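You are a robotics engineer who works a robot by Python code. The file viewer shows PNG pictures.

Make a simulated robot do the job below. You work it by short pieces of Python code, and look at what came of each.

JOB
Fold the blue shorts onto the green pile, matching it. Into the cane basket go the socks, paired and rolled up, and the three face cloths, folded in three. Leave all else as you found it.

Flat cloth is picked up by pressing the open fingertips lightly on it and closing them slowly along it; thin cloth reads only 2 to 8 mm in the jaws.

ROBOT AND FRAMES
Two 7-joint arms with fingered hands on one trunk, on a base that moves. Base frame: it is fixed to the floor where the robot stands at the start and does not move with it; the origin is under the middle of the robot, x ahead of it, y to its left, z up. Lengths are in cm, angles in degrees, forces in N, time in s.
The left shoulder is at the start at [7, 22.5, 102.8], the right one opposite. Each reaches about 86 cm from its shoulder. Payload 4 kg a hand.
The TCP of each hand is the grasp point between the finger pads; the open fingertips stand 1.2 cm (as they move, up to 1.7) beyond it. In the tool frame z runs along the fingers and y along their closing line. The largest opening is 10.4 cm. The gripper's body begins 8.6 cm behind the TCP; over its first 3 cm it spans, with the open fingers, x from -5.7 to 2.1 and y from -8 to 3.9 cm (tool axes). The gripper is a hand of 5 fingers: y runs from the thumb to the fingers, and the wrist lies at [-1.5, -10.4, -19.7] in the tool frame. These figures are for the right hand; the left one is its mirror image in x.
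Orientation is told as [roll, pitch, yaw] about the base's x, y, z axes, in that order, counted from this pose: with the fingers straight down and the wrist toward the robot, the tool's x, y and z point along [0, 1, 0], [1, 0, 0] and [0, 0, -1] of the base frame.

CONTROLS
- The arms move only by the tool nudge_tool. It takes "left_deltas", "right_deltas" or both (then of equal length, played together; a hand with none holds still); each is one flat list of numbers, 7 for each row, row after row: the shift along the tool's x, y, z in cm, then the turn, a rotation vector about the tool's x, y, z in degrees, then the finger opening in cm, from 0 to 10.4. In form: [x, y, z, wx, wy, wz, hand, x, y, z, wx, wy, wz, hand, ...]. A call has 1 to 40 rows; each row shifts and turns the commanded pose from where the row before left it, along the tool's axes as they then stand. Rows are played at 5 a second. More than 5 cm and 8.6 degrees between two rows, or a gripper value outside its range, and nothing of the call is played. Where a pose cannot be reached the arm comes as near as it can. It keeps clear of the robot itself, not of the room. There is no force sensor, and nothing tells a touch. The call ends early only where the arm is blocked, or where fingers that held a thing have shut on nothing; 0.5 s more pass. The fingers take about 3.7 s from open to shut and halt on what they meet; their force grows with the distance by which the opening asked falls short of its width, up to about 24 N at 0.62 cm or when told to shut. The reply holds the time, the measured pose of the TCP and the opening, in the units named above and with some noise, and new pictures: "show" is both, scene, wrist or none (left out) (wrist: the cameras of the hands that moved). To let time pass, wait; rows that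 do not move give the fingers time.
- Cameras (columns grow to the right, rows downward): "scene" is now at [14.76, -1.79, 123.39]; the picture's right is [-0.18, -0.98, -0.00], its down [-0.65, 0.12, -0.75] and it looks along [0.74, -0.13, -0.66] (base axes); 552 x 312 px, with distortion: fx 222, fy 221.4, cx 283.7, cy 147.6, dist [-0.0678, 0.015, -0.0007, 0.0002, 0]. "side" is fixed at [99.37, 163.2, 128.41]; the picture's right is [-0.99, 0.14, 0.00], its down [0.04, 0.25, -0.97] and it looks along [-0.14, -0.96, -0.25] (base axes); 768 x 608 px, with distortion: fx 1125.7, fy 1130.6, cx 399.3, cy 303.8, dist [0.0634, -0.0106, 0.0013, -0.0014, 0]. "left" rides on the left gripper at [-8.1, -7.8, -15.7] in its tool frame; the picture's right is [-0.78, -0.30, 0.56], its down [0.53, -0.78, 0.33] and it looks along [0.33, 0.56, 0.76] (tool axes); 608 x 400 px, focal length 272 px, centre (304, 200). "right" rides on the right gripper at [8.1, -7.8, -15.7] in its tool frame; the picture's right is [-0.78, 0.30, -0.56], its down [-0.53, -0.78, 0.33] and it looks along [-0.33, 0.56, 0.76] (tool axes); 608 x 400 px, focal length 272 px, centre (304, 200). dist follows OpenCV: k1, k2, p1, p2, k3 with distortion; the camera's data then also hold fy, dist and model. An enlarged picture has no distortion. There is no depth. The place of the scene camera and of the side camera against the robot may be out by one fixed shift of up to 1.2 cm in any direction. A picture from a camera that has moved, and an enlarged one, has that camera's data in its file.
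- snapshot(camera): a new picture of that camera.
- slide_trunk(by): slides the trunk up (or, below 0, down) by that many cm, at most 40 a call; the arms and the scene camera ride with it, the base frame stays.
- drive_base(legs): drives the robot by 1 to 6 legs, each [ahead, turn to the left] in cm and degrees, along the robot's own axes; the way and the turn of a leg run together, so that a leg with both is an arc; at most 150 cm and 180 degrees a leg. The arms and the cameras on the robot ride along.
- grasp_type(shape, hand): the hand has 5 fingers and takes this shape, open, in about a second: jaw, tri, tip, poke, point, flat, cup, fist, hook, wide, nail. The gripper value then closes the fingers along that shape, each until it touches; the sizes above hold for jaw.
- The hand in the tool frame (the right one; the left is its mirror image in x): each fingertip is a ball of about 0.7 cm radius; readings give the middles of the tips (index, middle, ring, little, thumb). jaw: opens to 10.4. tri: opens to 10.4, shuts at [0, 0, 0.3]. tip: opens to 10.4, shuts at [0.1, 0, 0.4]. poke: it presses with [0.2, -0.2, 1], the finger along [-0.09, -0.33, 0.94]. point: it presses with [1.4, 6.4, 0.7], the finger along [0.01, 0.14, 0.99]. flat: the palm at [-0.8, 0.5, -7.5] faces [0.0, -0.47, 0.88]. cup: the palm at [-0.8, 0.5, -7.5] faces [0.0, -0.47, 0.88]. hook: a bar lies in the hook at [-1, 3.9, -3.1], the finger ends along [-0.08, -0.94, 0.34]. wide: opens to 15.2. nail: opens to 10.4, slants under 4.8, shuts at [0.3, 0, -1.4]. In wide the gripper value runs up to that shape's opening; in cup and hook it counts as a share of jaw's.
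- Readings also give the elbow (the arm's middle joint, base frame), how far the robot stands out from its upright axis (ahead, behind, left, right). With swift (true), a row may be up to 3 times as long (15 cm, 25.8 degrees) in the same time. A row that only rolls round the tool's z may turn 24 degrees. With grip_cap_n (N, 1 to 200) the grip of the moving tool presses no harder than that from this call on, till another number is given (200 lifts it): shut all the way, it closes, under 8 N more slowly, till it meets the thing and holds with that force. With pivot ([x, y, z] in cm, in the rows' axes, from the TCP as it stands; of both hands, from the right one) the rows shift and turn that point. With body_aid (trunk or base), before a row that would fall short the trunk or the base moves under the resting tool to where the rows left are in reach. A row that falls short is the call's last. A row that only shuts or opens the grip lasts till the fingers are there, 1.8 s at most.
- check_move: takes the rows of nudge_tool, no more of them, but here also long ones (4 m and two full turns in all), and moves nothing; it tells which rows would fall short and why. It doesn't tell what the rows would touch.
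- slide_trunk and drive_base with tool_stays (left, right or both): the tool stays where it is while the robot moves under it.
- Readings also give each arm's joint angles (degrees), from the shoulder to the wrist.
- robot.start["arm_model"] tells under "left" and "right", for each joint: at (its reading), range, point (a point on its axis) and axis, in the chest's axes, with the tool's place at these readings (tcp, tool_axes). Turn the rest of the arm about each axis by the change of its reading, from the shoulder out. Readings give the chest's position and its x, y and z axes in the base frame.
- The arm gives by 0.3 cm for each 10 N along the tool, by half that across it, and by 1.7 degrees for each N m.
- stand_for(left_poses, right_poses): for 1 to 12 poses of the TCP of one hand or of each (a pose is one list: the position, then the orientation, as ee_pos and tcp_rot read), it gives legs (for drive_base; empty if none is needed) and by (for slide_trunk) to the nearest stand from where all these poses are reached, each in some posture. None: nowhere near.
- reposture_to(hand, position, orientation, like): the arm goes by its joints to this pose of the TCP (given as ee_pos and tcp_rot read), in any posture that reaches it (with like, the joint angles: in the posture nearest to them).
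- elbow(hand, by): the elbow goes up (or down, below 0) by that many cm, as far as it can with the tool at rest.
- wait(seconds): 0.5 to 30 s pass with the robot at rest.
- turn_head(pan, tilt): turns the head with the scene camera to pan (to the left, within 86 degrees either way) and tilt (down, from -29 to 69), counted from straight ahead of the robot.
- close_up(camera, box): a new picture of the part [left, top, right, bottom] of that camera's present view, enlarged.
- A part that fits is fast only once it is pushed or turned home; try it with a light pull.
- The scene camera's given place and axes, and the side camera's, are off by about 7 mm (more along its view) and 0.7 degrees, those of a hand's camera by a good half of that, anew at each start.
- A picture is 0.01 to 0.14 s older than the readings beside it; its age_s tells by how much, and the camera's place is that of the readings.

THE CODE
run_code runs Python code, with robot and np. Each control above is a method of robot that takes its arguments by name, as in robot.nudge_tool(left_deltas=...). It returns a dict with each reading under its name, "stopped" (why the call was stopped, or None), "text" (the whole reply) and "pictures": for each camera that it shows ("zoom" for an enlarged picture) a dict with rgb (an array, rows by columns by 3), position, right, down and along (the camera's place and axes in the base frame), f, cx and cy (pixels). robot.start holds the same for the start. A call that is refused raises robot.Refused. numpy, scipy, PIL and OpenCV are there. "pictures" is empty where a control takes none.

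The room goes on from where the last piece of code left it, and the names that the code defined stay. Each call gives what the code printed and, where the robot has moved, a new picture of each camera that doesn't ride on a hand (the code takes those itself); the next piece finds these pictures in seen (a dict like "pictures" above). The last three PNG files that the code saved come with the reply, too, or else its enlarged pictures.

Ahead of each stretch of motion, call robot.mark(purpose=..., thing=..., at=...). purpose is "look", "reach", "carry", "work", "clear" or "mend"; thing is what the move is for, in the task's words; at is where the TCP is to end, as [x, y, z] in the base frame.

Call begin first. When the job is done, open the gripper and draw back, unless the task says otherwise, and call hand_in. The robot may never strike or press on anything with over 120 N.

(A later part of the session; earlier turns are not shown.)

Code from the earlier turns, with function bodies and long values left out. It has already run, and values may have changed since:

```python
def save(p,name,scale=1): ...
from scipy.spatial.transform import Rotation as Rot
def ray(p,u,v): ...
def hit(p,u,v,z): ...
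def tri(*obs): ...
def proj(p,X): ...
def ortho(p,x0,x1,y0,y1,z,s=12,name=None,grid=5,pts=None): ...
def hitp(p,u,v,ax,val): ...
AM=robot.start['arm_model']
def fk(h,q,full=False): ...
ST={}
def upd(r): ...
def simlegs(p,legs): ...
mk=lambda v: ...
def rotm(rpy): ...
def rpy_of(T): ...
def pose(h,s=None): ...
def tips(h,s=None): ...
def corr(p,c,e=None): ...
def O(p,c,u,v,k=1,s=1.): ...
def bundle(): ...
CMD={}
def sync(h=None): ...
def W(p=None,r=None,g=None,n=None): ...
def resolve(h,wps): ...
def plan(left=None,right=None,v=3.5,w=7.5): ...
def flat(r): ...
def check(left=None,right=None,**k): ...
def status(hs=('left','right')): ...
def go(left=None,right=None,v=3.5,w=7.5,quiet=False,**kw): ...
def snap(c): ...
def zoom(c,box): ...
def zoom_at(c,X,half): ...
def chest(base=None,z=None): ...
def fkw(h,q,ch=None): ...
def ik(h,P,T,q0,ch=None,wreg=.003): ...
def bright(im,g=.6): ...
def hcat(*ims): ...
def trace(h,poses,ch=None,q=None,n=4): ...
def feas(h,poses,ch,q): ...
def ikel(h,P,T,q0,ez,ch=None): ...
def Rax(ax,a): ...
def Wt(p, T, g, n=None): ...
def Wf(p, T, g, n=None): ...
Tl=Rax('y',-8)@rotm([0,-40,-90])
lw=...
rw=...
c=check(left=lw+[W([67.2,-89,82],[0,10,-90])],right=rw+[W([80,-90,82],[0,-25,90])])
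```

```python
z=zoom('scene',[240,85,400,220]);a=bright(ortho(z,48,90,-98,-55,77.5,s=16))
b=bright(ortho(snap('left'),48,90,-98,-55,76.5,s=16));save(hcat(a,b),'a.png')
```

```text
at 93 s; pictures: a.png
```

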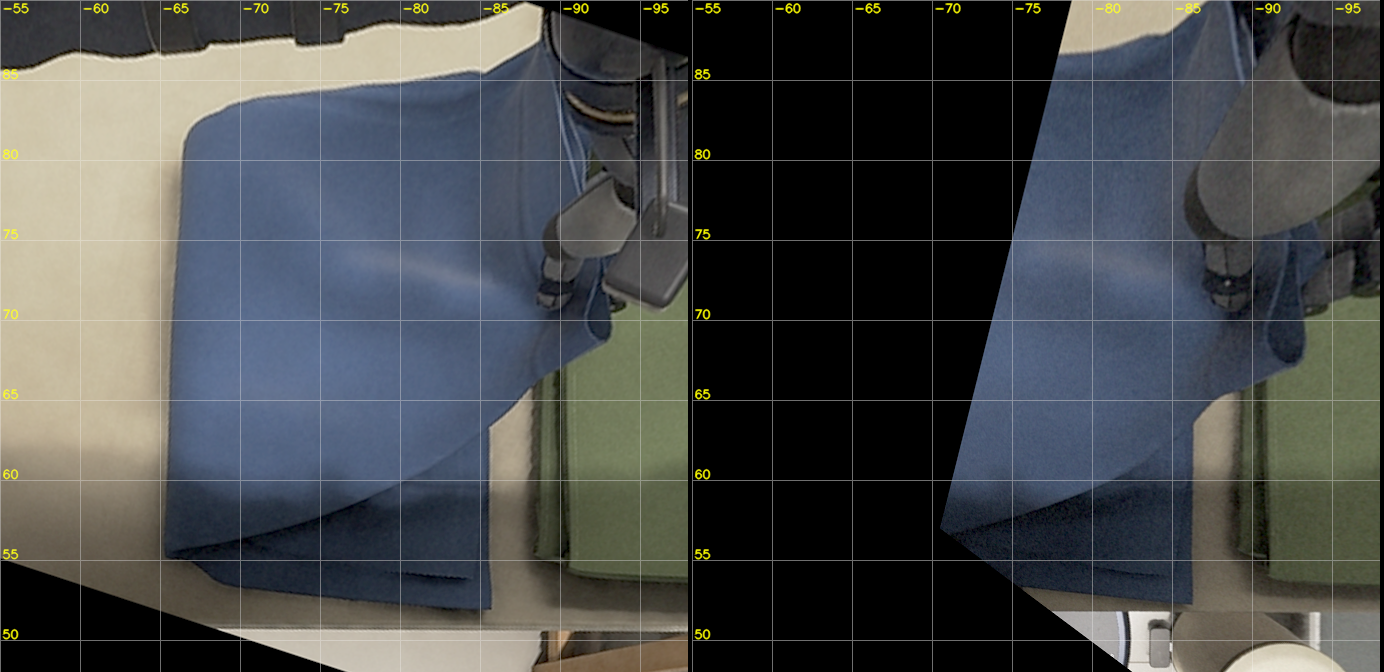

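```python
go(left=[W([67.2,-88,82.8],[0,10,-90],n=3),W([67.2,-88.8,81.5],n=2)],right=[W([80,-89,83],[0,-26,90],n=3),W([80,-89.8,81.9],n=2)],quiet=True)
robot.mark(purpose='clear',thing='blue shorts',at=[67,-93,88])
go(left=[W([67.2,-90.2,81.7],g=3.5,n=5),W([67.2,-93,82.8],n=3),W([67,-93.5,88],n=3)],right=[W([79.8,-91,82.3],g=3,n=5),W([79.5,-94.5,83.6],n=3),W([79,-97,89],n=3)])
save(bright(zoom('side',[310,190,480,300])['rgb']),'b.png',1.3)
z=zoom('scene',[240,85,400,220]);a=bright(ortho(z,48,90,-98,-55,78.5,s=16))
b=bright(ortho(snap('left'),48,90,-98,-55,78.5,s=16));save(hcat(a,b),'a.png')
```

```text
left pos [ 67.08 -93.63  88.04] rot [-0.1, 9.9, -89.8] w 3.53 err [ 0.08 -0.13  0.04] 0.3 q [77.1, -20.7, -86.3, 67.8, 73.8, -66.0, 4.5] elb [68.8, -55.7, 108.2]
   tips [[-0.62, 2.55, 0.47], [1.07, 2.44, 0.43], [2.78, 2.55, 0.03], [4.3, 2.77, -1.22], [0.07, -2.54, 0.29]] low z [86.44 86.5  86.87 88.06 87.49]
right pos [ 79.09 -97.09  88.87] rot [0.0, -25.8, 90.0] w 3.04 err [ 0.09 -0.09 -0.13] 0.2 q [54.2, 56.3, -53.3, 66.1, 133.1, -90.8, -93.4] elb [49.7, -111.9, 104.2]
   tips [[0.52, 2.18, 0.43], [-1.18, 2.27, 0.36], [-2.71, 2.28, -0.06], [-4.3, 2.37, -1.18], [-0.01, -2.27, 0.26]] low z [88.73 88.83 89.22 90.26 86.95]
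t 97.1 base [31.64, -60.83, -6.2] chest z 114.74
at 97 s; pictures: scene, side, b.png, a.png
```

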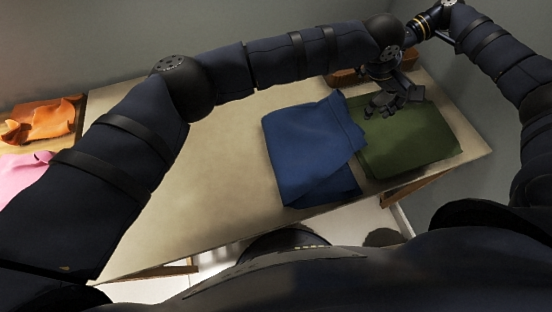

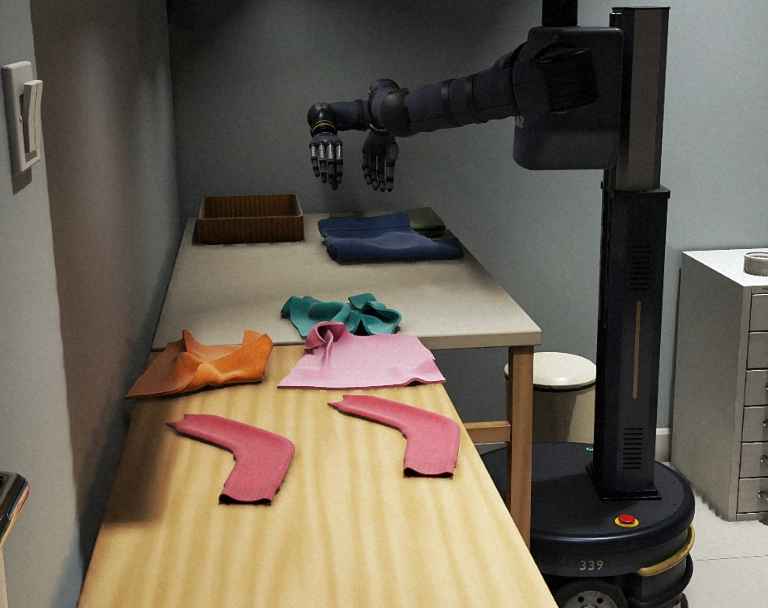

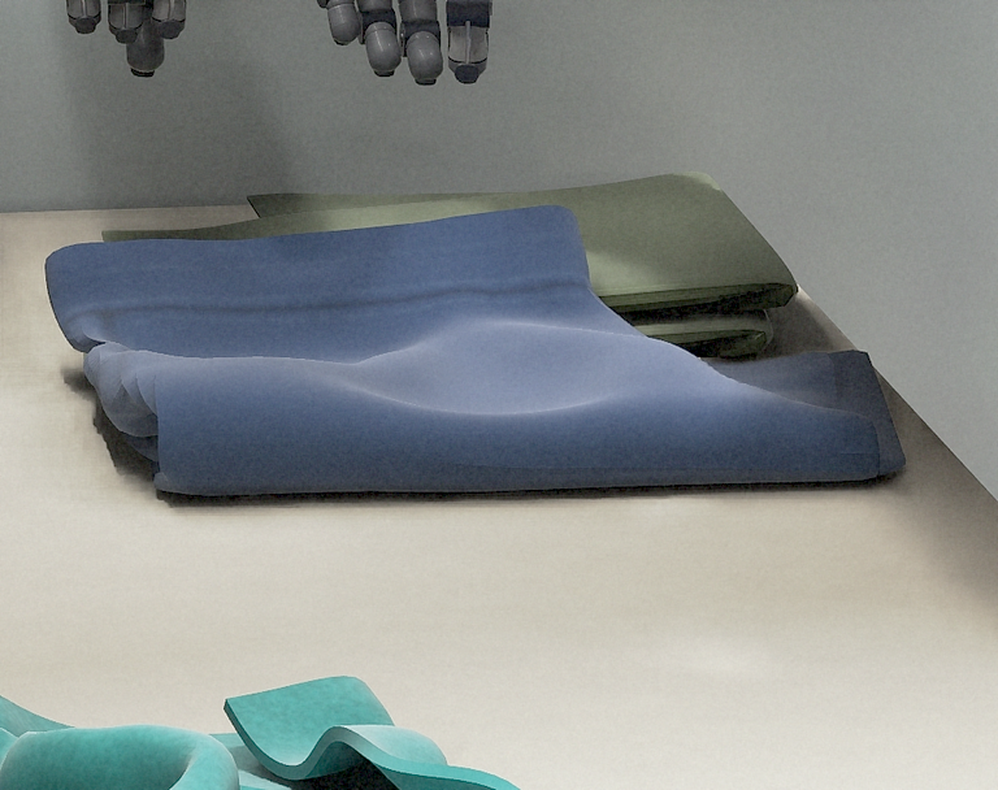

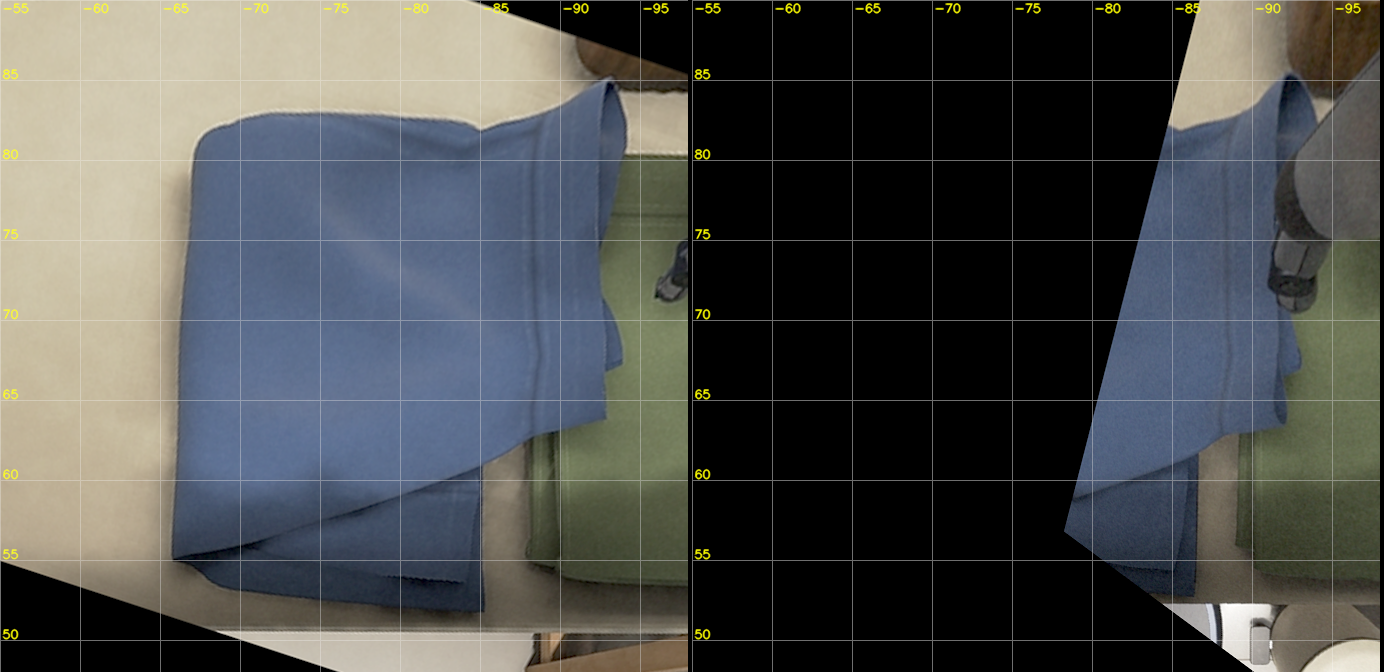

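```python
RP=[([74,-75,90],[0,0,90]),([69.5,-64,82],[0,25,90]),([69.5,-68.5,78],[0,25,90]),([69.5,-72,92],[0,10,90]),([69,-82,106],[0,0,100]),([70,-95,108],[0,0,140]),([74,-103,107],[0,0,180]),([66,-103,99],[0,10,180]),([56.5,-103,82],[0,25,180]),([51,-103,82],[0,25,180])]
trace('right',RP)
ch=chest(ST['robot x, y, heading'],127);trace('right',RP,ch)
```

```text
right [74, -75, 90] q [ 64.  46. -66. 111.  97. -70. -39.] err 0.0 elb [  55. -109.  105.] wr [ 76. -85. 110.]
right [69.5, -64, 82] q [ 67.  18. -85. 108.  71. -82.  -9.] err 0.0 elb [ 65. -95. 103.] wr [ 71. -65. 104.]
right [69.5, -68.5, 78] q [ 64.  26. -87. 109.  68. -78. -14.] err 0.0 elb [ 62. -99. 101.] wr [ 71. -70. 100.]
right [69.5, -72, 92] q [ 71.  41. -71. 120.  90. -77. -20.] err 0.0 elb [  59. -107.  107.] wr [ 71. -79. 113.]
right [69, -82, 106] q [ 77.  55. -53. 113. 121. -91. -43.] err 0.0 elb [  53. -112.  112.] wr [ 72. -92. 126.]
right [70, -95, 108] q [ 113.   58.  -99.   91.  139. -112. -103.] err 0.0 elb [  51. -112.  122.] wr [  79. -101.  128.]
right [74, -103, 107] q [ 134.   40. -144.   79.  134. -112. -166.] err 1.35 elb [  53. -106.  132.] wr [  84. -101.  126.]
right [66, -103, 99] q [ 140.   62. -144.  107.  121. -101. -154.] err 0.0 elb [  45. -113.  127.] wr [  73. -101.  120.]
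right [56.5, -103, 82] q [ 123.   96. -144.  132.   79.  -86. -148.] err 0.0 elb [  32. -116.  112.] wr [  58. -101.  104.]
right [51, -103, 82] q [ 118.  111. -138.  139.   73.  -94. -153.] err 0.0 elb [  24. -114.  108.] wr [  52. -101.  104.]
right [74, -75, 90] q [ 52.  44. -71. 103.  89. -61. -49.] err 0.0 elb [  54. -108.  112.] wr [ 76. -85. 110.]
right [69.5, -64, 82] q [ 53.  17. -87.  96.  57. -74. -17.] err 0.0 elb [ 61. -94. 108.] wr [ 71. -65. 104.]
right [69.5, -68.5, 78] q [ 50.  23. -88.  95.  56. -69. -22.] err 0.0 elb [ 59. -97. 107.] wr [ 71. -70. 100.]
right [69.5, -72, 92] q [ 56.  40. -76. 115.  75. -68. -27.] err 0.0 elb [  56. -106.  113.] wr [ 71. -79. 113.]
right [69, -82, 106] q [ 63.  59. -59. 117. 110. -79. -52.] err 0.0 elb [  50. -113.  119.] wr [ 72. -92. 126.]
right [70, -95, 108] q [  72.   59.  -64.   96.  119. -112. -101.] err 0.0 elb [  51. -113.  122.] wr [  79. -101.  128.]
right [74, -103, 107] q [ 108.   50. -119.   81.  117. -112. -159.] err 0.0 elb [  55. -110.  133.] wr [  84. -101.  127.]
right [66, -103, 99] q [ 106.   68. -122.  107.  105.  -95. -150.] err 0.0 elb [  47. -115.  130.] wr [  73. -101.  120.]
right [56.5, -103, 82] q [  87.   79. -135.  119.   70.  -58. -140.] err 0.0 elb [  40. -117.  125.] wr [  58. -101.  104.]
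right [51, -103, 82] q [  85.   87. -138.  126.   62.  -58. -140.] err 0.0 elb [  35. -117.  125.] wr [  52. -101.  104.]
at 97 s; pictures: none, as the robot has not moved
```

```python
ql=np.array(ST['left_joint angles'])
trace('left',[([69.5,-75,90],[0,-15,-90]),([69.5,-64,82],[0,-35,-90]),([69.5,-70,79],[0,-35,-90]),([69.5,-78,106],[0,-5,-90])])
LP=[([70,-85,107],[0,-5,-60]),([73,-98,107],[0,-5,-25]),([76,-103,106],[0,-5,0]),([66,-103,100],[0,-10,0]),([57,-103,82],[0,-15,0]),([52,-103,82],[0,-15,0])]
for a in (0,6):
  for t in (-30,-40,-50,-60):
    for z in (115,125,135):
        b=simlegs(ST['robot x, y, heading'],[[a,t]]);ch=chest(b,z)
        print(a,t,z,b.round(1),feas('left',LP,ch,np.array([70,30,-70,100,60,-80,20.])))
```

```text
left [69.5, -75, 90] q [ 66.  27. -80. 116.  68. -46.   3.] err 0.0 elb [ 70. -29. 103.] wr [ 71. -60. 106.]
left [69.5, -64, 82] q [ 34.  49. -66. 115. 110. -27. -64.] err 0.0 elb [ 57. -17.  96.] wr [ 71. -44.  92.]
left [69.5, -70, 79] q [ 36.  39. -72. 108. 101. -23. -59.] err 0.0 elb [ 59. -22.  93.] wr [ 71. -50.  89.]
left [69.5, -78, 106] q [ 81.  10. -62. 107.  82. -76.   9.] err 0.0 elb [ 74. -38. 111.] wr [ 71. -66. 125.]
0 -30 115 [ 31.6 -60.8 -36.2] (7.3, 3)
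0 -30 125 [ 31.6 -60.8 -36.2] (6.5, 3)
0 -30 135 [ 31.6 -60.8 -36.2] (7.8, 3)
0 -40 115 [ 31.6 -60.8 -46.2] (3.6, 3)
0 -40 125 [ 31.6 -60.8 -46.2] (2.9, 3)
0 -40 135 [ 31.6 -60.8 -46.2] (4.5, 3)
0 -50 115 [ 31.6 -60.8 -56.2] (0.2, 3)
0 -50 125 [ 31.6 -60.8 -56.2] (2.2, 3)
0 -50 135 [ 31.6 -60.8 -56.2] (1.1, 3)
0 -60 115 [ 31.6 -60.8 -66.2] (2.9, 3)
0 -60 125 [ 31.6 -60.8 -66.2] (5.4, 3)
0 -60 135 [ 31.6 -60.8 -66.2] (4.0, 3)
6 -30 115 [ 37.2 -63.  -36.2] (9.8, 3)
6 -30 125 [ 37.2 -63.  -36.2] (7.7, 3)
6 -30 135 [ 37.2 -63.  -36.2] (8.4, 3)
6 -40 115 [ 36.9 -63.4 -46.2] (6.2, 3)
6 -40 125 [ 36.9 -63.4 -46.2] (5.1, 3)
6 -40 135 [ 36.9 -63.4 -46.2] (5.2, 3)
6 -50 115 [ 36.6 -63.8 -56.2] (3.6, 3)
6 -50 125 [ 36.6 -63.8 -56.2] (6.1, 3)
6 -50 135 [ 36.6 -63.8 -56.2] (4.8, 3)
6 -60 115 [ 36.3 -64.2 -66.2] (6.3, 3)
6 -60 125 [ 36.3 -64.2 -66.2] (9.5, 3)
6 -60 135 [ 36.3 -64.2 -66.2] (8.3, 3)
at 97 s; pictures: none, as the robot has not moved
```

```python
RP=[([69.5,-64,83],[0,-20,-80]),([69.5,-69,78],[0,-20,-80]),([69.5,-78,104],[0,-10,-75]),([72,-92,107],[0,-10,-40]),([76,-103,106],[0,-10,0]),([66,-103,100],[0,-20,0]),([57,-103,82],[0,-35,0]),([51,-103,82],[0,-35,0])]
for a,t in ((0,0),(-8,0),(-8,12),(-14,8),(0,15)):
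    for z in (115,127):
        b=simlegs(ST['robot x, y, heading'],[[a,t]]);ch=chest(b,z)
        print(a,t,z,b.round(1),feas('right',RP,ch,np.array([80,10,-100,80,-10,-80,140.])))
trace('right',[([69.5,-64,90],[0,-10,0])]+RP,chest(ST['robot x, y, heading'],127))
```

```text
0 0 115 [ 31.6 -60.8  -6.2] (4.1, 3)
0 0 127 [ 31.6 -60.8  -6.2] (2.3, 3)
-8 0 115 [ 23.7 -60.   -6.2] (0.0, 3)
-8 0 127 [ 23.7 -60.   -6.2] (0.1, 3)
-8 12 115 [ 23.7 -60.8   5.8] (2.1, 3)
-8 12 127 [ 23.7 -60.8   5.8] (8.7, 3)
-14 8 115 [ 17.7 -60.3   1.8] (0.0, 3)
-14 8 127 [ 17.7 -60.3   1.8] (0.0, 3)
0 15 115 [ 31.6 -60.8   8.8] (7.1, 3)
0 15 127 [ 31.6 -60.8   8.8] (10.7, 3)
right [69.5, -64, 90] q [ -8.  -1. -45. 125. -33. -79.  31.] err 0.01 elb [ 33. -82.  94.] wr [ 56. -66. 108.]
right [69.5, -64, 83] q [   1.  -20.  -46.   80.  -67. -112.  104.] err 3.84 elb [ 39. -72.  97.] wr [ 63. -51.  97.]
right [69.5, -69, 78] q [   4.  -19.  -41.   71.  -65. -111.  109.] err 2.77 elb [ 41. -72.  97.] wr [ 65. -53.  93.]
right [69.5, -78, 104] q [   3.  -20.  -33.  127.  -78. -112.   50.] err 4.47 elb [ 40. -72.  96.] wr [ 62. -67. 118.]
right [72, -92, 107] q [  18.  -11.   -1.  141.  -37. -111.    6.] err 1.73 elb [ 49. -79.  97.] wr [ 61. -84. 125.]
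right [76, -103, 106] q [  26.    6.   34.  124.   21. -111.  -28.] err 0.24 elb [ 51. -90.  98.] wr [  62. -105.  124.]
right [66, -103, 100] q [   6.   -6.   55.  137.   41. -101.  -42.] err 0.0 elb [ 41. -83.  94.] wr [  49. -105.  115.]
right [57, -103, 82] q [-10. -20.  74. 109.  76. -81. -90.] err 0.0 elb [ 32. -74.  96.] wr [  37. -105.   92.]
right [51, -103, 82] q [-15. -20.  78. 108.  83. -85. -93.] err 0.0 elb [ 29. -74.  96.] wr [  31. -105.   92.]
at 97 s; pictures: none, as the robot has not moved
```

```python
def zero_model(h):
    m=AM[h];R=np.eye(3);t=np.zeros(3);ax=[];pts=[]
    for i in range(7):
        a=np.array(m['axis'][i]);a/=np.linalg.norm(a);p=np.array(m['point'][i])
        ax.append(R@a);pts.append(R@p+t)
        Ri=Rot.from_rotvec(-a*np.radians(m['at'][i])).as_matrix();t=t+R@(p-Ri@p);R=R@Ri
    return np.array(ax),np.array(pts),R@np.array(m['tcp'])+t,R@np.array(m['tool_axes']).T
ZM={h:zero_model(h) for h in('left','right')}
for h in ZM: print(h,ZM[h][0].round(2).tolist(),ZM[h][1].round(1).tolist())
def scan(h,P,T,ch=None,N=72):
    c,C=ch or chest();T=rotm(T) if np.ndim(T)==1 else T
    ax,pts,tcp0,T0=ZM[h];ax=ax.round(0);P=C.T@(np.array(P,float)-c);T=C.T@T
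    Rw=T@T0.T;Wp=P+Rw@(pts[5]-tcp0);S=pts[1];d=Wp-S;L=np.linalg.norm(d);l1,l2=33.06,31.06
    if L>l1+l2-.02 or L<5: return None
    q4=np.arccos((L*L-l1*l1-l2*l2)/(2*l1*l2));R4=Rot.from_rotvec(ax[3]*q4).as_matrix()
    u0=(pts[3]-S)/l1;w0=u0*l1+R4@u0*l2;w0/=np.linalg.norm(w0);dn=d/L
    Ra=Rot.align_vectors([dn],[w0])[0].as_matrix()
    R3=Rot.from_rotvec(np.outer(np.linspace(0,2*np.pi,N,endpoint=False),dn)).as_matrix()@Ra
    B=np.array([ax[0],ax[1],np.cross(ax[0],ax[1])]).T;sg=np.sign(B[:,2]@ax[2])
    e=Rot.from_matrix(B.T@R3@B).as_euler('XYZ',degrees=True);e[:,2]*=sg
    wr=lambda x:(x+180)%360-180
    e2=np.c_[wr(e[:,0]+180),wr(180-e[:,1]),wr(e[:,2]+180)]
    Rr=np.transpose(R3@R4,(0,2,1))@Rw
    B=np.array([ax[4],ax[5],np.cross(ax[4],ax[5])]).T;sg=np.sign(ax[4]@ax[6])
    f=Rot.from_matrix(B.T@Rr@B).as_euler('XYX',degrees=True);f[:,2]*=sg
    f2=np.c_[wr(f[:,0]+180),-f[:,1],wr(f[:,2]+180)]
    Q=np.vstack([np.c_[a,np.full(N,np.degrees(q4)),b] for a in(e,e2) for b in(f,f2)])
    el=np.tile((R3@u0*l1+S)@C.T+c,(4,1))
    rg=np.array(AM[h]['range']);m=np.minimum(Q-rg[:,0],rg[:,1]-Q).min(1)
    return Q,m,el
import warnings;warnings.filterwarnings('ignore')
Q,m,el=scan('left',*pose('left'),N=360);i=np.argmin(np.abs(Q-ST['left_joint angles']).sum(1));print(Q[i].round(0),ST['left_joint angles'])
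def best(h,P,T,ch=None):
    s=scan(h,P,T,ch)
    if s is None: return -99,None,None
    Q,m,el=s;m=np.where((Q[:,5]<5)&(Q[:,1]<110)&(el[:,2]>87),m,-90);i=np.argmax(m);return round(m[i]),Q[i].round(0),el[i].round(0)
def margins(h,poses,ch=None): return [best(h,p,r,ch)[0] for p,r in poses]
RP=[([69.5,-64,83],[0,-25,-80]),([69.5,-69,78],[0,-25,-80]),([69.5,-78,104],[0,-10,-75]),([72,-92,107],[0,-10,-40]),([76,-103,106],[0,-10,0]),([66,-103,100],[0,-20,0]),([57,-103,82],[0,-30,0]),([51,-103,82],[0,-30,0])]
for a,t in ((0,0),(-8,0),(-14,8),(0,15),(-10,-20),(-15,-35),(-10,-45)):
    for z in (115,127):
        b=simlegs(ST['robot x, y, heading'],[[a,0],[0,t]]);ch=chest(b,z)
        print(a,t,z,b.round(1),'R',margins('right',RP,ch),'L',margins('left',RP,ch))
```

```text
left [[0.0, -1.0, 0.0], [1.0, 0.0, 0.0], [-0.0, 0.0, 1.0], [0.0, -1.0, 0.0], [-0.0, 0.0, 1.0], [0.0, -1.0, 0.0], [-0.0, 0.0, 1.0]] [[7.0, 15.5, 0.0], [7.0, 22.5, 0.0], [7.0, 22.5, -9.9], [9.0, 22.5, -33.0], [7.0, 22.5, -42.9], [7.0, 22.5, -64.0], [7.0, 22.5, -69.5]]
right [[0.0, -1.0, 0.0], [-1.0, 0.0, -0.0], [0.0, -0.0, -1.0], [-0.0, -1.0, 0.0], [0.0, -0.0, -1.0], [-0.0, -1.0, 0.0], [0.0, -0.0, -1.0]] [[7.0, -15.5, 0.0], [7.0, -22.5, 0.0], [7.0, -22.5, -9.9], [9.0, -22.5, -33.0], [7.0, -22.5, -42.9], [7.0, -22.5, -64.0], [7.0, -22.5, -69.5]]
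[ 77. -21. -86.  61.  77. -64.  -3.] [77.1, -20.7, -86.3, 67.8, 73.8, -66.0, 4.5]
0 0 115 [ 31.6 -60.8  -6.2] R [-3, -1, 21, 12, 29, 9, 19, 18] L [27, 36, 35, 10, -99, -39, -99, -99]
0 0 127 [ 31.6 -60.8  -6.2] R [-1, 5, 9, 9, 27, 14, 25, 20] L [44, 56, 34, 9, -99, -43, -99, -99]
-8 0 115 [ 23.7 -60.   -6.2] R [0, 6, 18, 27, 44, 20, 23, 20] L [42, 51, 41, 10, -99, -99, -99, -99]
-8 0 127 [ 23.7 -60.   -6.2] R [1, 7, 19, 25, 42, 25, 33, 27] L [58, 49, 41, 10, -99, -99, -99, -99]
-14 8 115 [ 17.7 -59.3   1.8] R [6, 10, 14, 26, 51, 26, 27, 24] L [52, 43, 27, -5, -99, -99, -99, -99]
-14 8 127 [ 17.7 -59.3   1.8] R [7, 12, 17, 31, 50, 31, 34, 28] L [44, 34, 27, -4, -99, -99, -99, -99]
0 15 115 [ 31.6 -60.8   8.8] R [-4, -2, 13, 2, 23, 7, 13, 8] L [38, 47, 25, -6, -99, -99, -99, -99]
0 15 127 [ 31.6 -60.8   8.8] R [-2, 5, 0, -2, 21, 13, 17, 12] L [52, 42, 25, -7, -99, -99, -99, -99]
-10 -20 115 [ 21.7 -59.8 -26.2] R [-19, -9, 13, 37, 60, 37, 33, 26] L [31, 39, 35, 36, -99, -6, -19, -24]
-10 -20 127 [ 21.7 -59.8 -26.2] R [-99, -99, 12, 38, 64, 41, 51, 46] L [48, 59, 34, 36, -9, -8, -99, -99]
-15 -35 115 [ 16.7 -59.2 -41.2] R [-99, -99, -9, 21, 27, 54, 52, 42] L [33, 39, 32, 47, 21, 18, 6, 0]
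-15 -35 127 [ 16.7 -59.2 -41.2] R [-99, -99, -9, 21, 28, 52, 59, 60] L [47, 55, 31, 50, 22, 17, -8, -15]
-10 -45 115 [ 21.7 -59.8 -51.2] R [-99, -99, -14, 15, 21, 47, 51, 42] L [22, 28, 16, 35, 26, 21, 8, 2]
-10 -45 127 [ 21.7 -59.8 -51.2] R [-99, -99, -14, 15, 22, 46, 54, 60] L [33, 37, 15, 33, 30, 21, 9, 1]
at 97 s; pictures: none, as the robot has not moved
```

```python
robot.mark(purpose='reach',thing='blue shorts',at=[69.5,-68.5,78.3])
r=upd(robot.drive_base(legs=[[-13,6]]));sync();status()
RP=[([69.5,-64,83],[0,-22,-72]),([69.5,-69,78],[0,-22,-72]),([69.5,-78,104],[0,-10,-70])]
for p,r_ in RP: print(best('right',p,r_))
lw=[W([58,-62,95],[0,0,-70]),W([56,-35,96],[0,-10,-40]),W([55,-22,96],[0,-10,-20])]
rw=[W([66,-88,94],[0,-15,50],5),W([68,-76,92],[0,-12,-10],6),W([69,-64,85],[0,-22,-72],7)]
check(left=lw,right=rw)
```

```text
left pos [ 57.69 -88.99  87.9 ] rot [-0.3, 10.0, -83.9] w 3.53 err [0. 0. 0.] 0.0 q [77.1, -20.5, -86.3, 67.9, 73.8, -66.0, 4.5] elb [55.3, -51.0, 108.1]
   tips [[-0.62, 2.55, 0.47], [1.07, 2.44, 0.43], [2.78, 2.55, 0.03], [4.3, 2.77, -1.22], [0.07, -2.54, 0.29]] low z [86.3  86.35 86.71 87.9  87.36]
right pos [ 69.89 -91.28  88.73] rot [0.1, -25.8, 95.8] w 3.04 err [0. 0. 0.] 0.0 q [54.1, 56.3, -53.3, 66.1, 133.1, -90.8, -93.4] elb [42.0, -109.1, 104.2]
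   tips [[0.52, 2.18, 0.43], [-1.18, 2.27, 0.36], [-2.71, 2.28, -0.06], [-4.3, 2.37, -1.18], [-0.01, -2.27, 0.26]] low z [88.59 88.69 89.07 90.12 86.81]
t 98.5 base [18.79, -59.76, -0.4] chest z 114.73
(8, array([  95.,  -15., -130.,   68.,   82., -106.,  151.]), array([ 57., -73., 116.]))
(12, array([  89.,   -8., -132.,   71.,   75., -103.,  154.]), array([ 58., -76., 113.]))
(16, array([ 134.,   15., -131.,   99.,   97.,  -96.,  134.]), array([ 50., -90., 136.]))
26 rows: every row is in reach
left fingertips at the last pose, as now bent (base frame): [[57.0, -23.3, 96.1], [57.5, -21.7, 96.1], [58.1, -20.2, 96.5], [58.6, -18.7, 97.7], [52.6, -21.0, 95.3]]
right fingertips at the last pose, as now bent (base frame): [[70.0, -65.8, 85.6], [68.4, -66.4, 85.6], [66.9, -66.8, 86.0], [65.2, -67.0, 87.1], [68.2, -62.0, 84.0]]
at 98 s; pictures: scene, side
```

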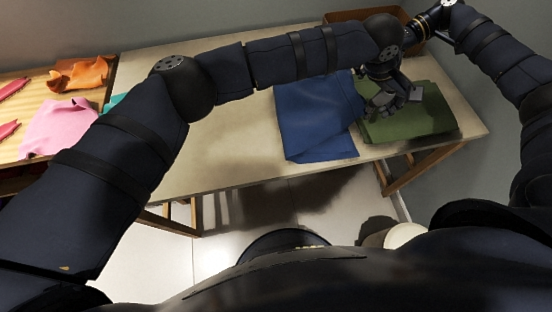

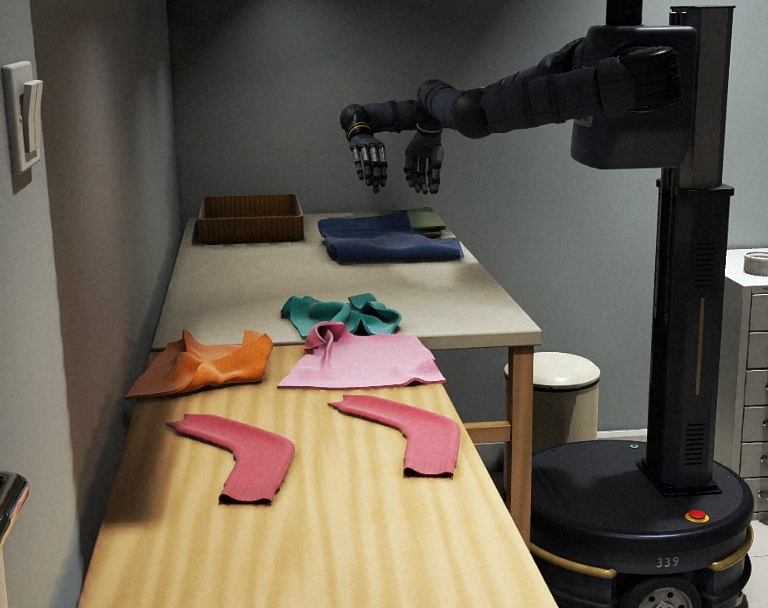

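```python
Ts=rotm([0,-25,-72])
rw=[W([66,-88,94],[0,-15,50],5),W([68,-76,92],[0,-12,-10],6),Wt([69.3,-63.5,82],Ts,6.5)]
rest=[Wt([69.3,-63.8,76.9],Ts,6.5),Wt([69.8,-68.5,76.9],Ts,0),W([69.5,-78,104],[0,-10,-70]),W([72,-92,107],[0,-10,-40]),W([76,-103,106],[0,-10,0]),W([66,-103,100],[0,-20,0]),W([57,-103,82],[0,-35,0]),W([51,-103,82])]
c=check(left=lw+[W()]*len(rest),right=rw+rest,v=12,w=20)
```

```text
24 rows: right hand would fall short: row 23 (row 23: joint 2, 3 at its end (1 is at the shoulder); short by 1.2 cm and 1.0 degrees; another posture of the arm reaches the last pose; with body_aid the robot looks for a place from which the rows are in reach)
left fingertips at the last pose, as now bent (base frame): [[57.0, -23.3, 96.1], [57.5, -21.7, 96.1], [58.1, -20.2, 96.5], [58.6, -18.7, 97.7], [52.6, -21.0, 95.3]]
right fingertips at the last pose, as now bent (base frame): [[52.8, -102.4, 83.1], [52.8, -104.1, 83.1], [52.7, -105.7, 83.4], [52.1, -107.3, 84.5], [49.1, -103.0, 80.6]]
at 98 s; pictures: scene, side
```

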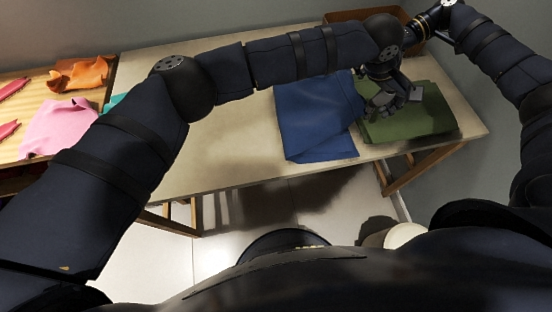

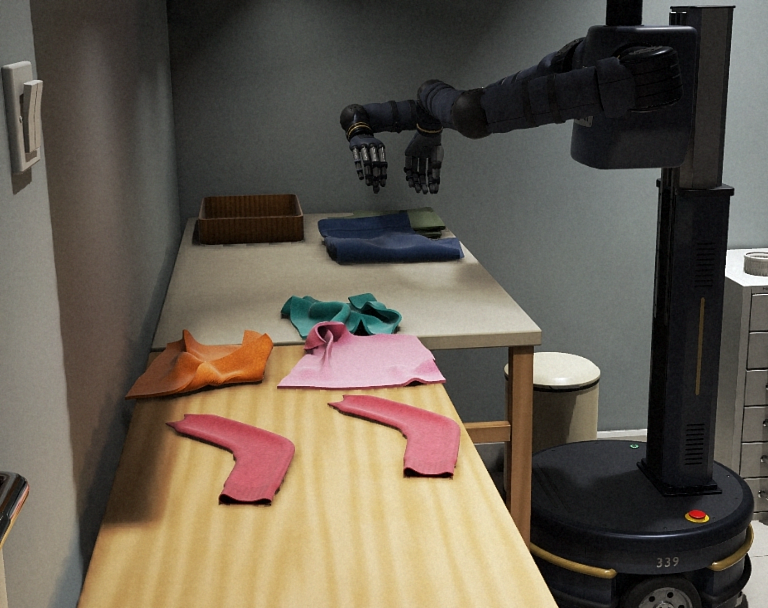

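```python
go(left=lw,right=rw)
save(bright(snap('right')['rgb']),'a.png',1.5)
save(bright(zoom('side',[310,190,480,300])['rgb']),'b.png',1.3)
```

```text
left pos [ 54.86 -21.98  96.06] rot [0.0, -10.4, -20.1] w 3.53 err [-0.14  0.02  0.06] 0.4 q [71.0, 118.2, -79.8, 137.1, 91.4, -31.6, -0.3] elb [13.1, -7.3, 119.5]
   tips [[-0.62, 2.55, 0.47], [1.07, 2.44, 0.43], [2.78, 2.55, 0.03], [4.3, 2.77, -1.22], [0.07, -2.54, 0.29]] low z [95.36 95.38 95.79 97.06 94.62]
right pos [ 70.2  -66.81  84.11] rot [0.3, -24.9, -72.1] w 6.37 err [-0.18  0.02  0.15] 0.3 q [90.5, -8.0, -122.9, 78.0, 73.8, -115.3, 156.9] elb [58.1, -76.4, 113.8]
   tips [[0.54, 3.92, 0.36], [-1.04, 3.94, 0.41], [-2.75, 4.0, -0.05], [-4.29, 4.16, -1.16], [-0.02, -4.0, 0.38]] low z [84.74 84.69 85.13 86.19 81.38]
t 104.3 base [18.77, -59.76, -0.4] chest z 114.59
at 104 s; pictures: scene, side, a.png, b.png
```

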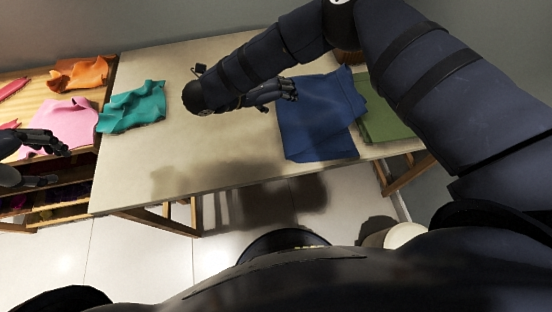

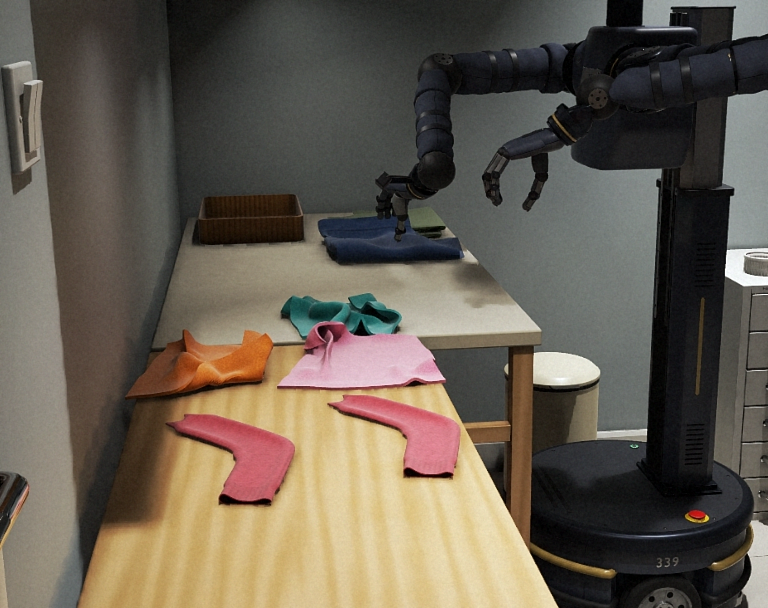

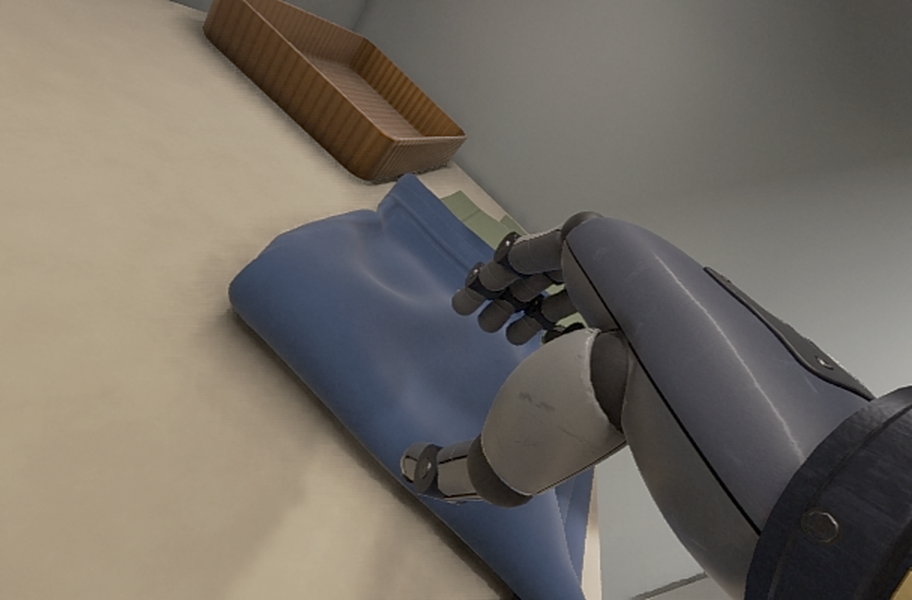

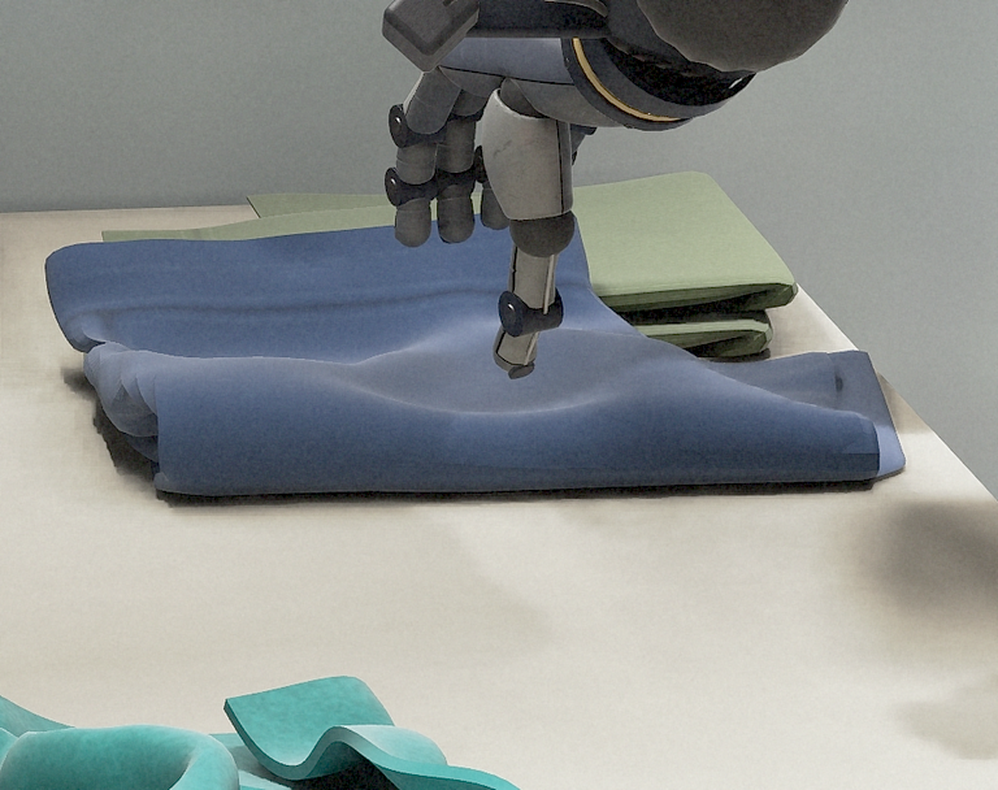

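```python
Ts=rotm([0,-25,-72])
go(right=[Wt([69.3,-64,78],Ts,6.5,n=3),Wt([69.3,-65,76.85],Ts,6.5,n=2),Wt([69.4,-68,76.85],Ts,6.5,n=5)])
save(bright(snap('right')['rgb']),'a.png',1.5)
save(bright(zoom('scene',[240,55,400,180])['rgb']),'b.png',2)
```

```text
right pos [ 70.32 -71.25  78.98] rot [0.2, -24.9, -72.0] w 6.44 err [-0.16  0.08  0.17] 0.2 q [82.6, -1.0, -122.5, 79.6, 63.4, -114.3, 157.1] elb [58.1, -80.4, 109.4]
   tips [[0.54, 3.92, 0.36], [-1.04, 3.94, 0.41], [-2.75, 4.0, -0.05], [-4.29, 4.16, -1.16], [0.01, -4.1, 0.39]] low z [79.61 79.56 80.   81.07 76.2 ]
t 106.7 base [18.77, -59.76, -0.4] chest z 114.76
at 107 s; pictures: scene, side, a.png, b.png
```

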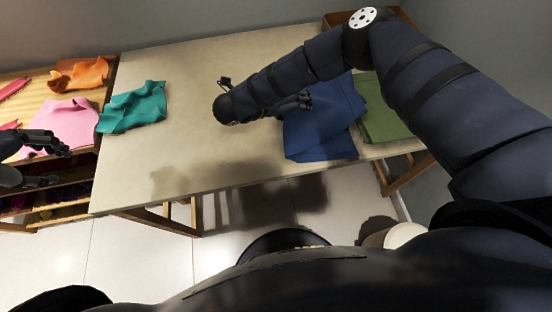

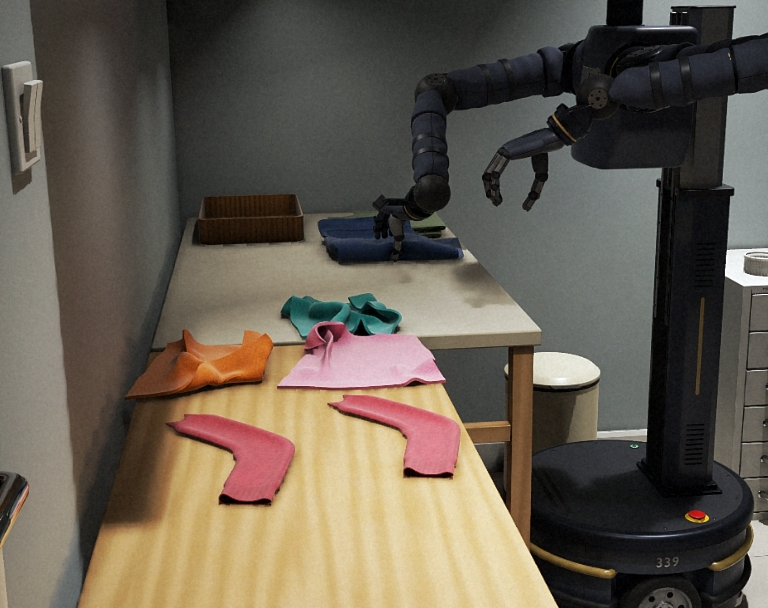

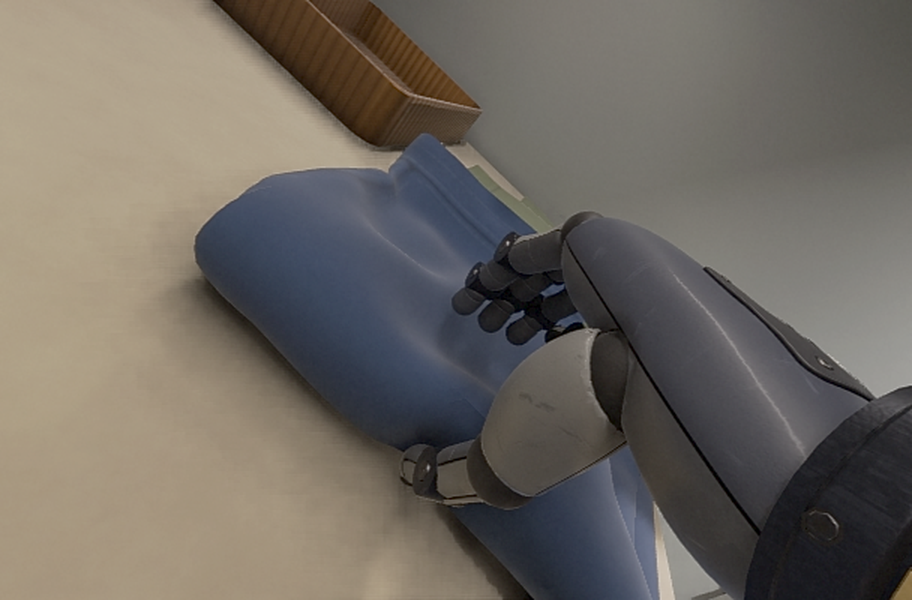

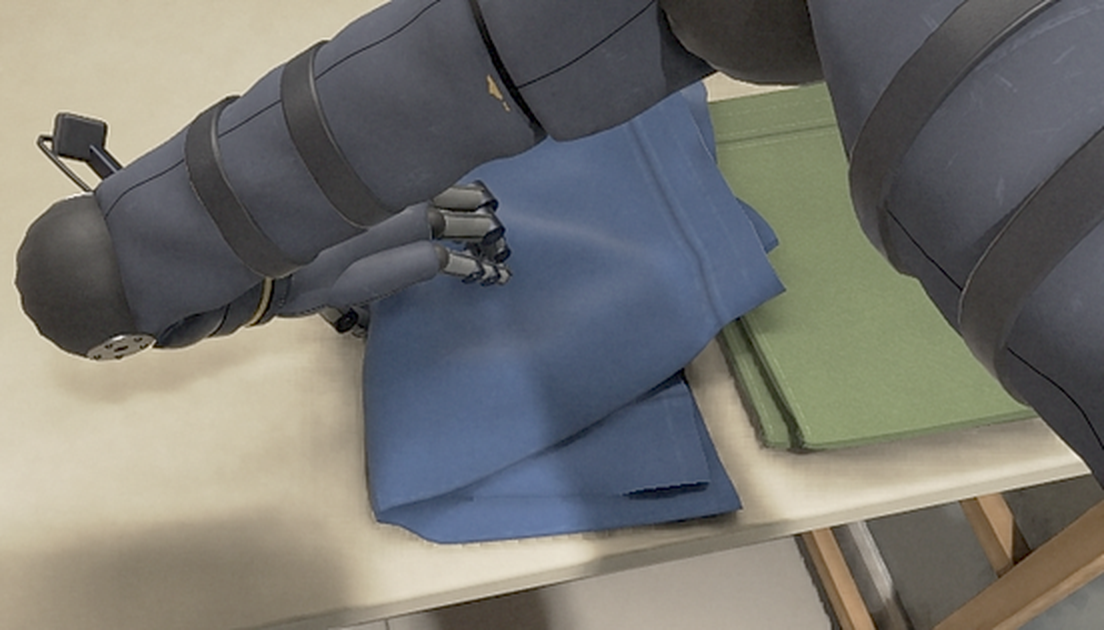

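```python
robot.mark(purpose='carry',thing='blue shorts',at=[57,-103,82])
go(right=[Wt([69.6,-68.8,76.8],Ts,4.5,n=5),Wt([69.8,-69.8,76.75],Ts,2.5,n=5),Wt([70,-70.8,77.2],Ts,0,n=6),W(n=2)])
save(bright(snap('right')['rgb']),'a.png',1.5)
go(right=[W([70.1,-72,81.5],n=3),W([70,-73.5,88],[0,-20,-72],n=4)])
save(bright(snap('right')['rgb']),'b.png',1.5)
save(bright(zoom('side',[305,170,485,300])['rgb']),'c.png',1.3)
```

```text
right pos [ 70.07 -71.21  78.13] rot [0.3, -25.2, -72.0] w 1.06 err [-0.1   0.12  0.34] 0.4 q [81.4, -1.4, -122.9, 78.7, 62.7, -114.2, 157.5] elb [58.0, -80.1, 108.7]
   tips [[0.6, 1.44, 0.43], [-1.07, 1.37, 0.26], [-2.88, 1.1, 0.08], [-4.34, 0.98, -1.24], [0.09, -0.7, 0.1]] low z [77.66 77.77 77.81 78.95 77.04]
t 111.3 base [18.77, -59.76, -0.4] chest z 114.76
right pos [ 69.8  -73.42  88.21] rot [0.0, -20.1, -71.9] w 0.69 err [-0.2   0.08  0.21] 0.1 q [96.5, 7.6, -118.3, 94.9, 72.5, -115.3, 156.5] elb [58.4, -85.3, 117.4]
   tips [[0.7, 1.28, 0.44], [-1.07, 1.3, 0.25], [-2.81, 1.03, -0.04], [-4.21, 0.81, -1.18], [0.14, -0.64, 0.24]] low z [87.54 87.72 87.9  88.9  87.06]
t 113.2 base [18.77, -59.76, -0.4] chest z 114.61
at 114 s; pictures: scene, side, a.png, b.png, c.png
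```

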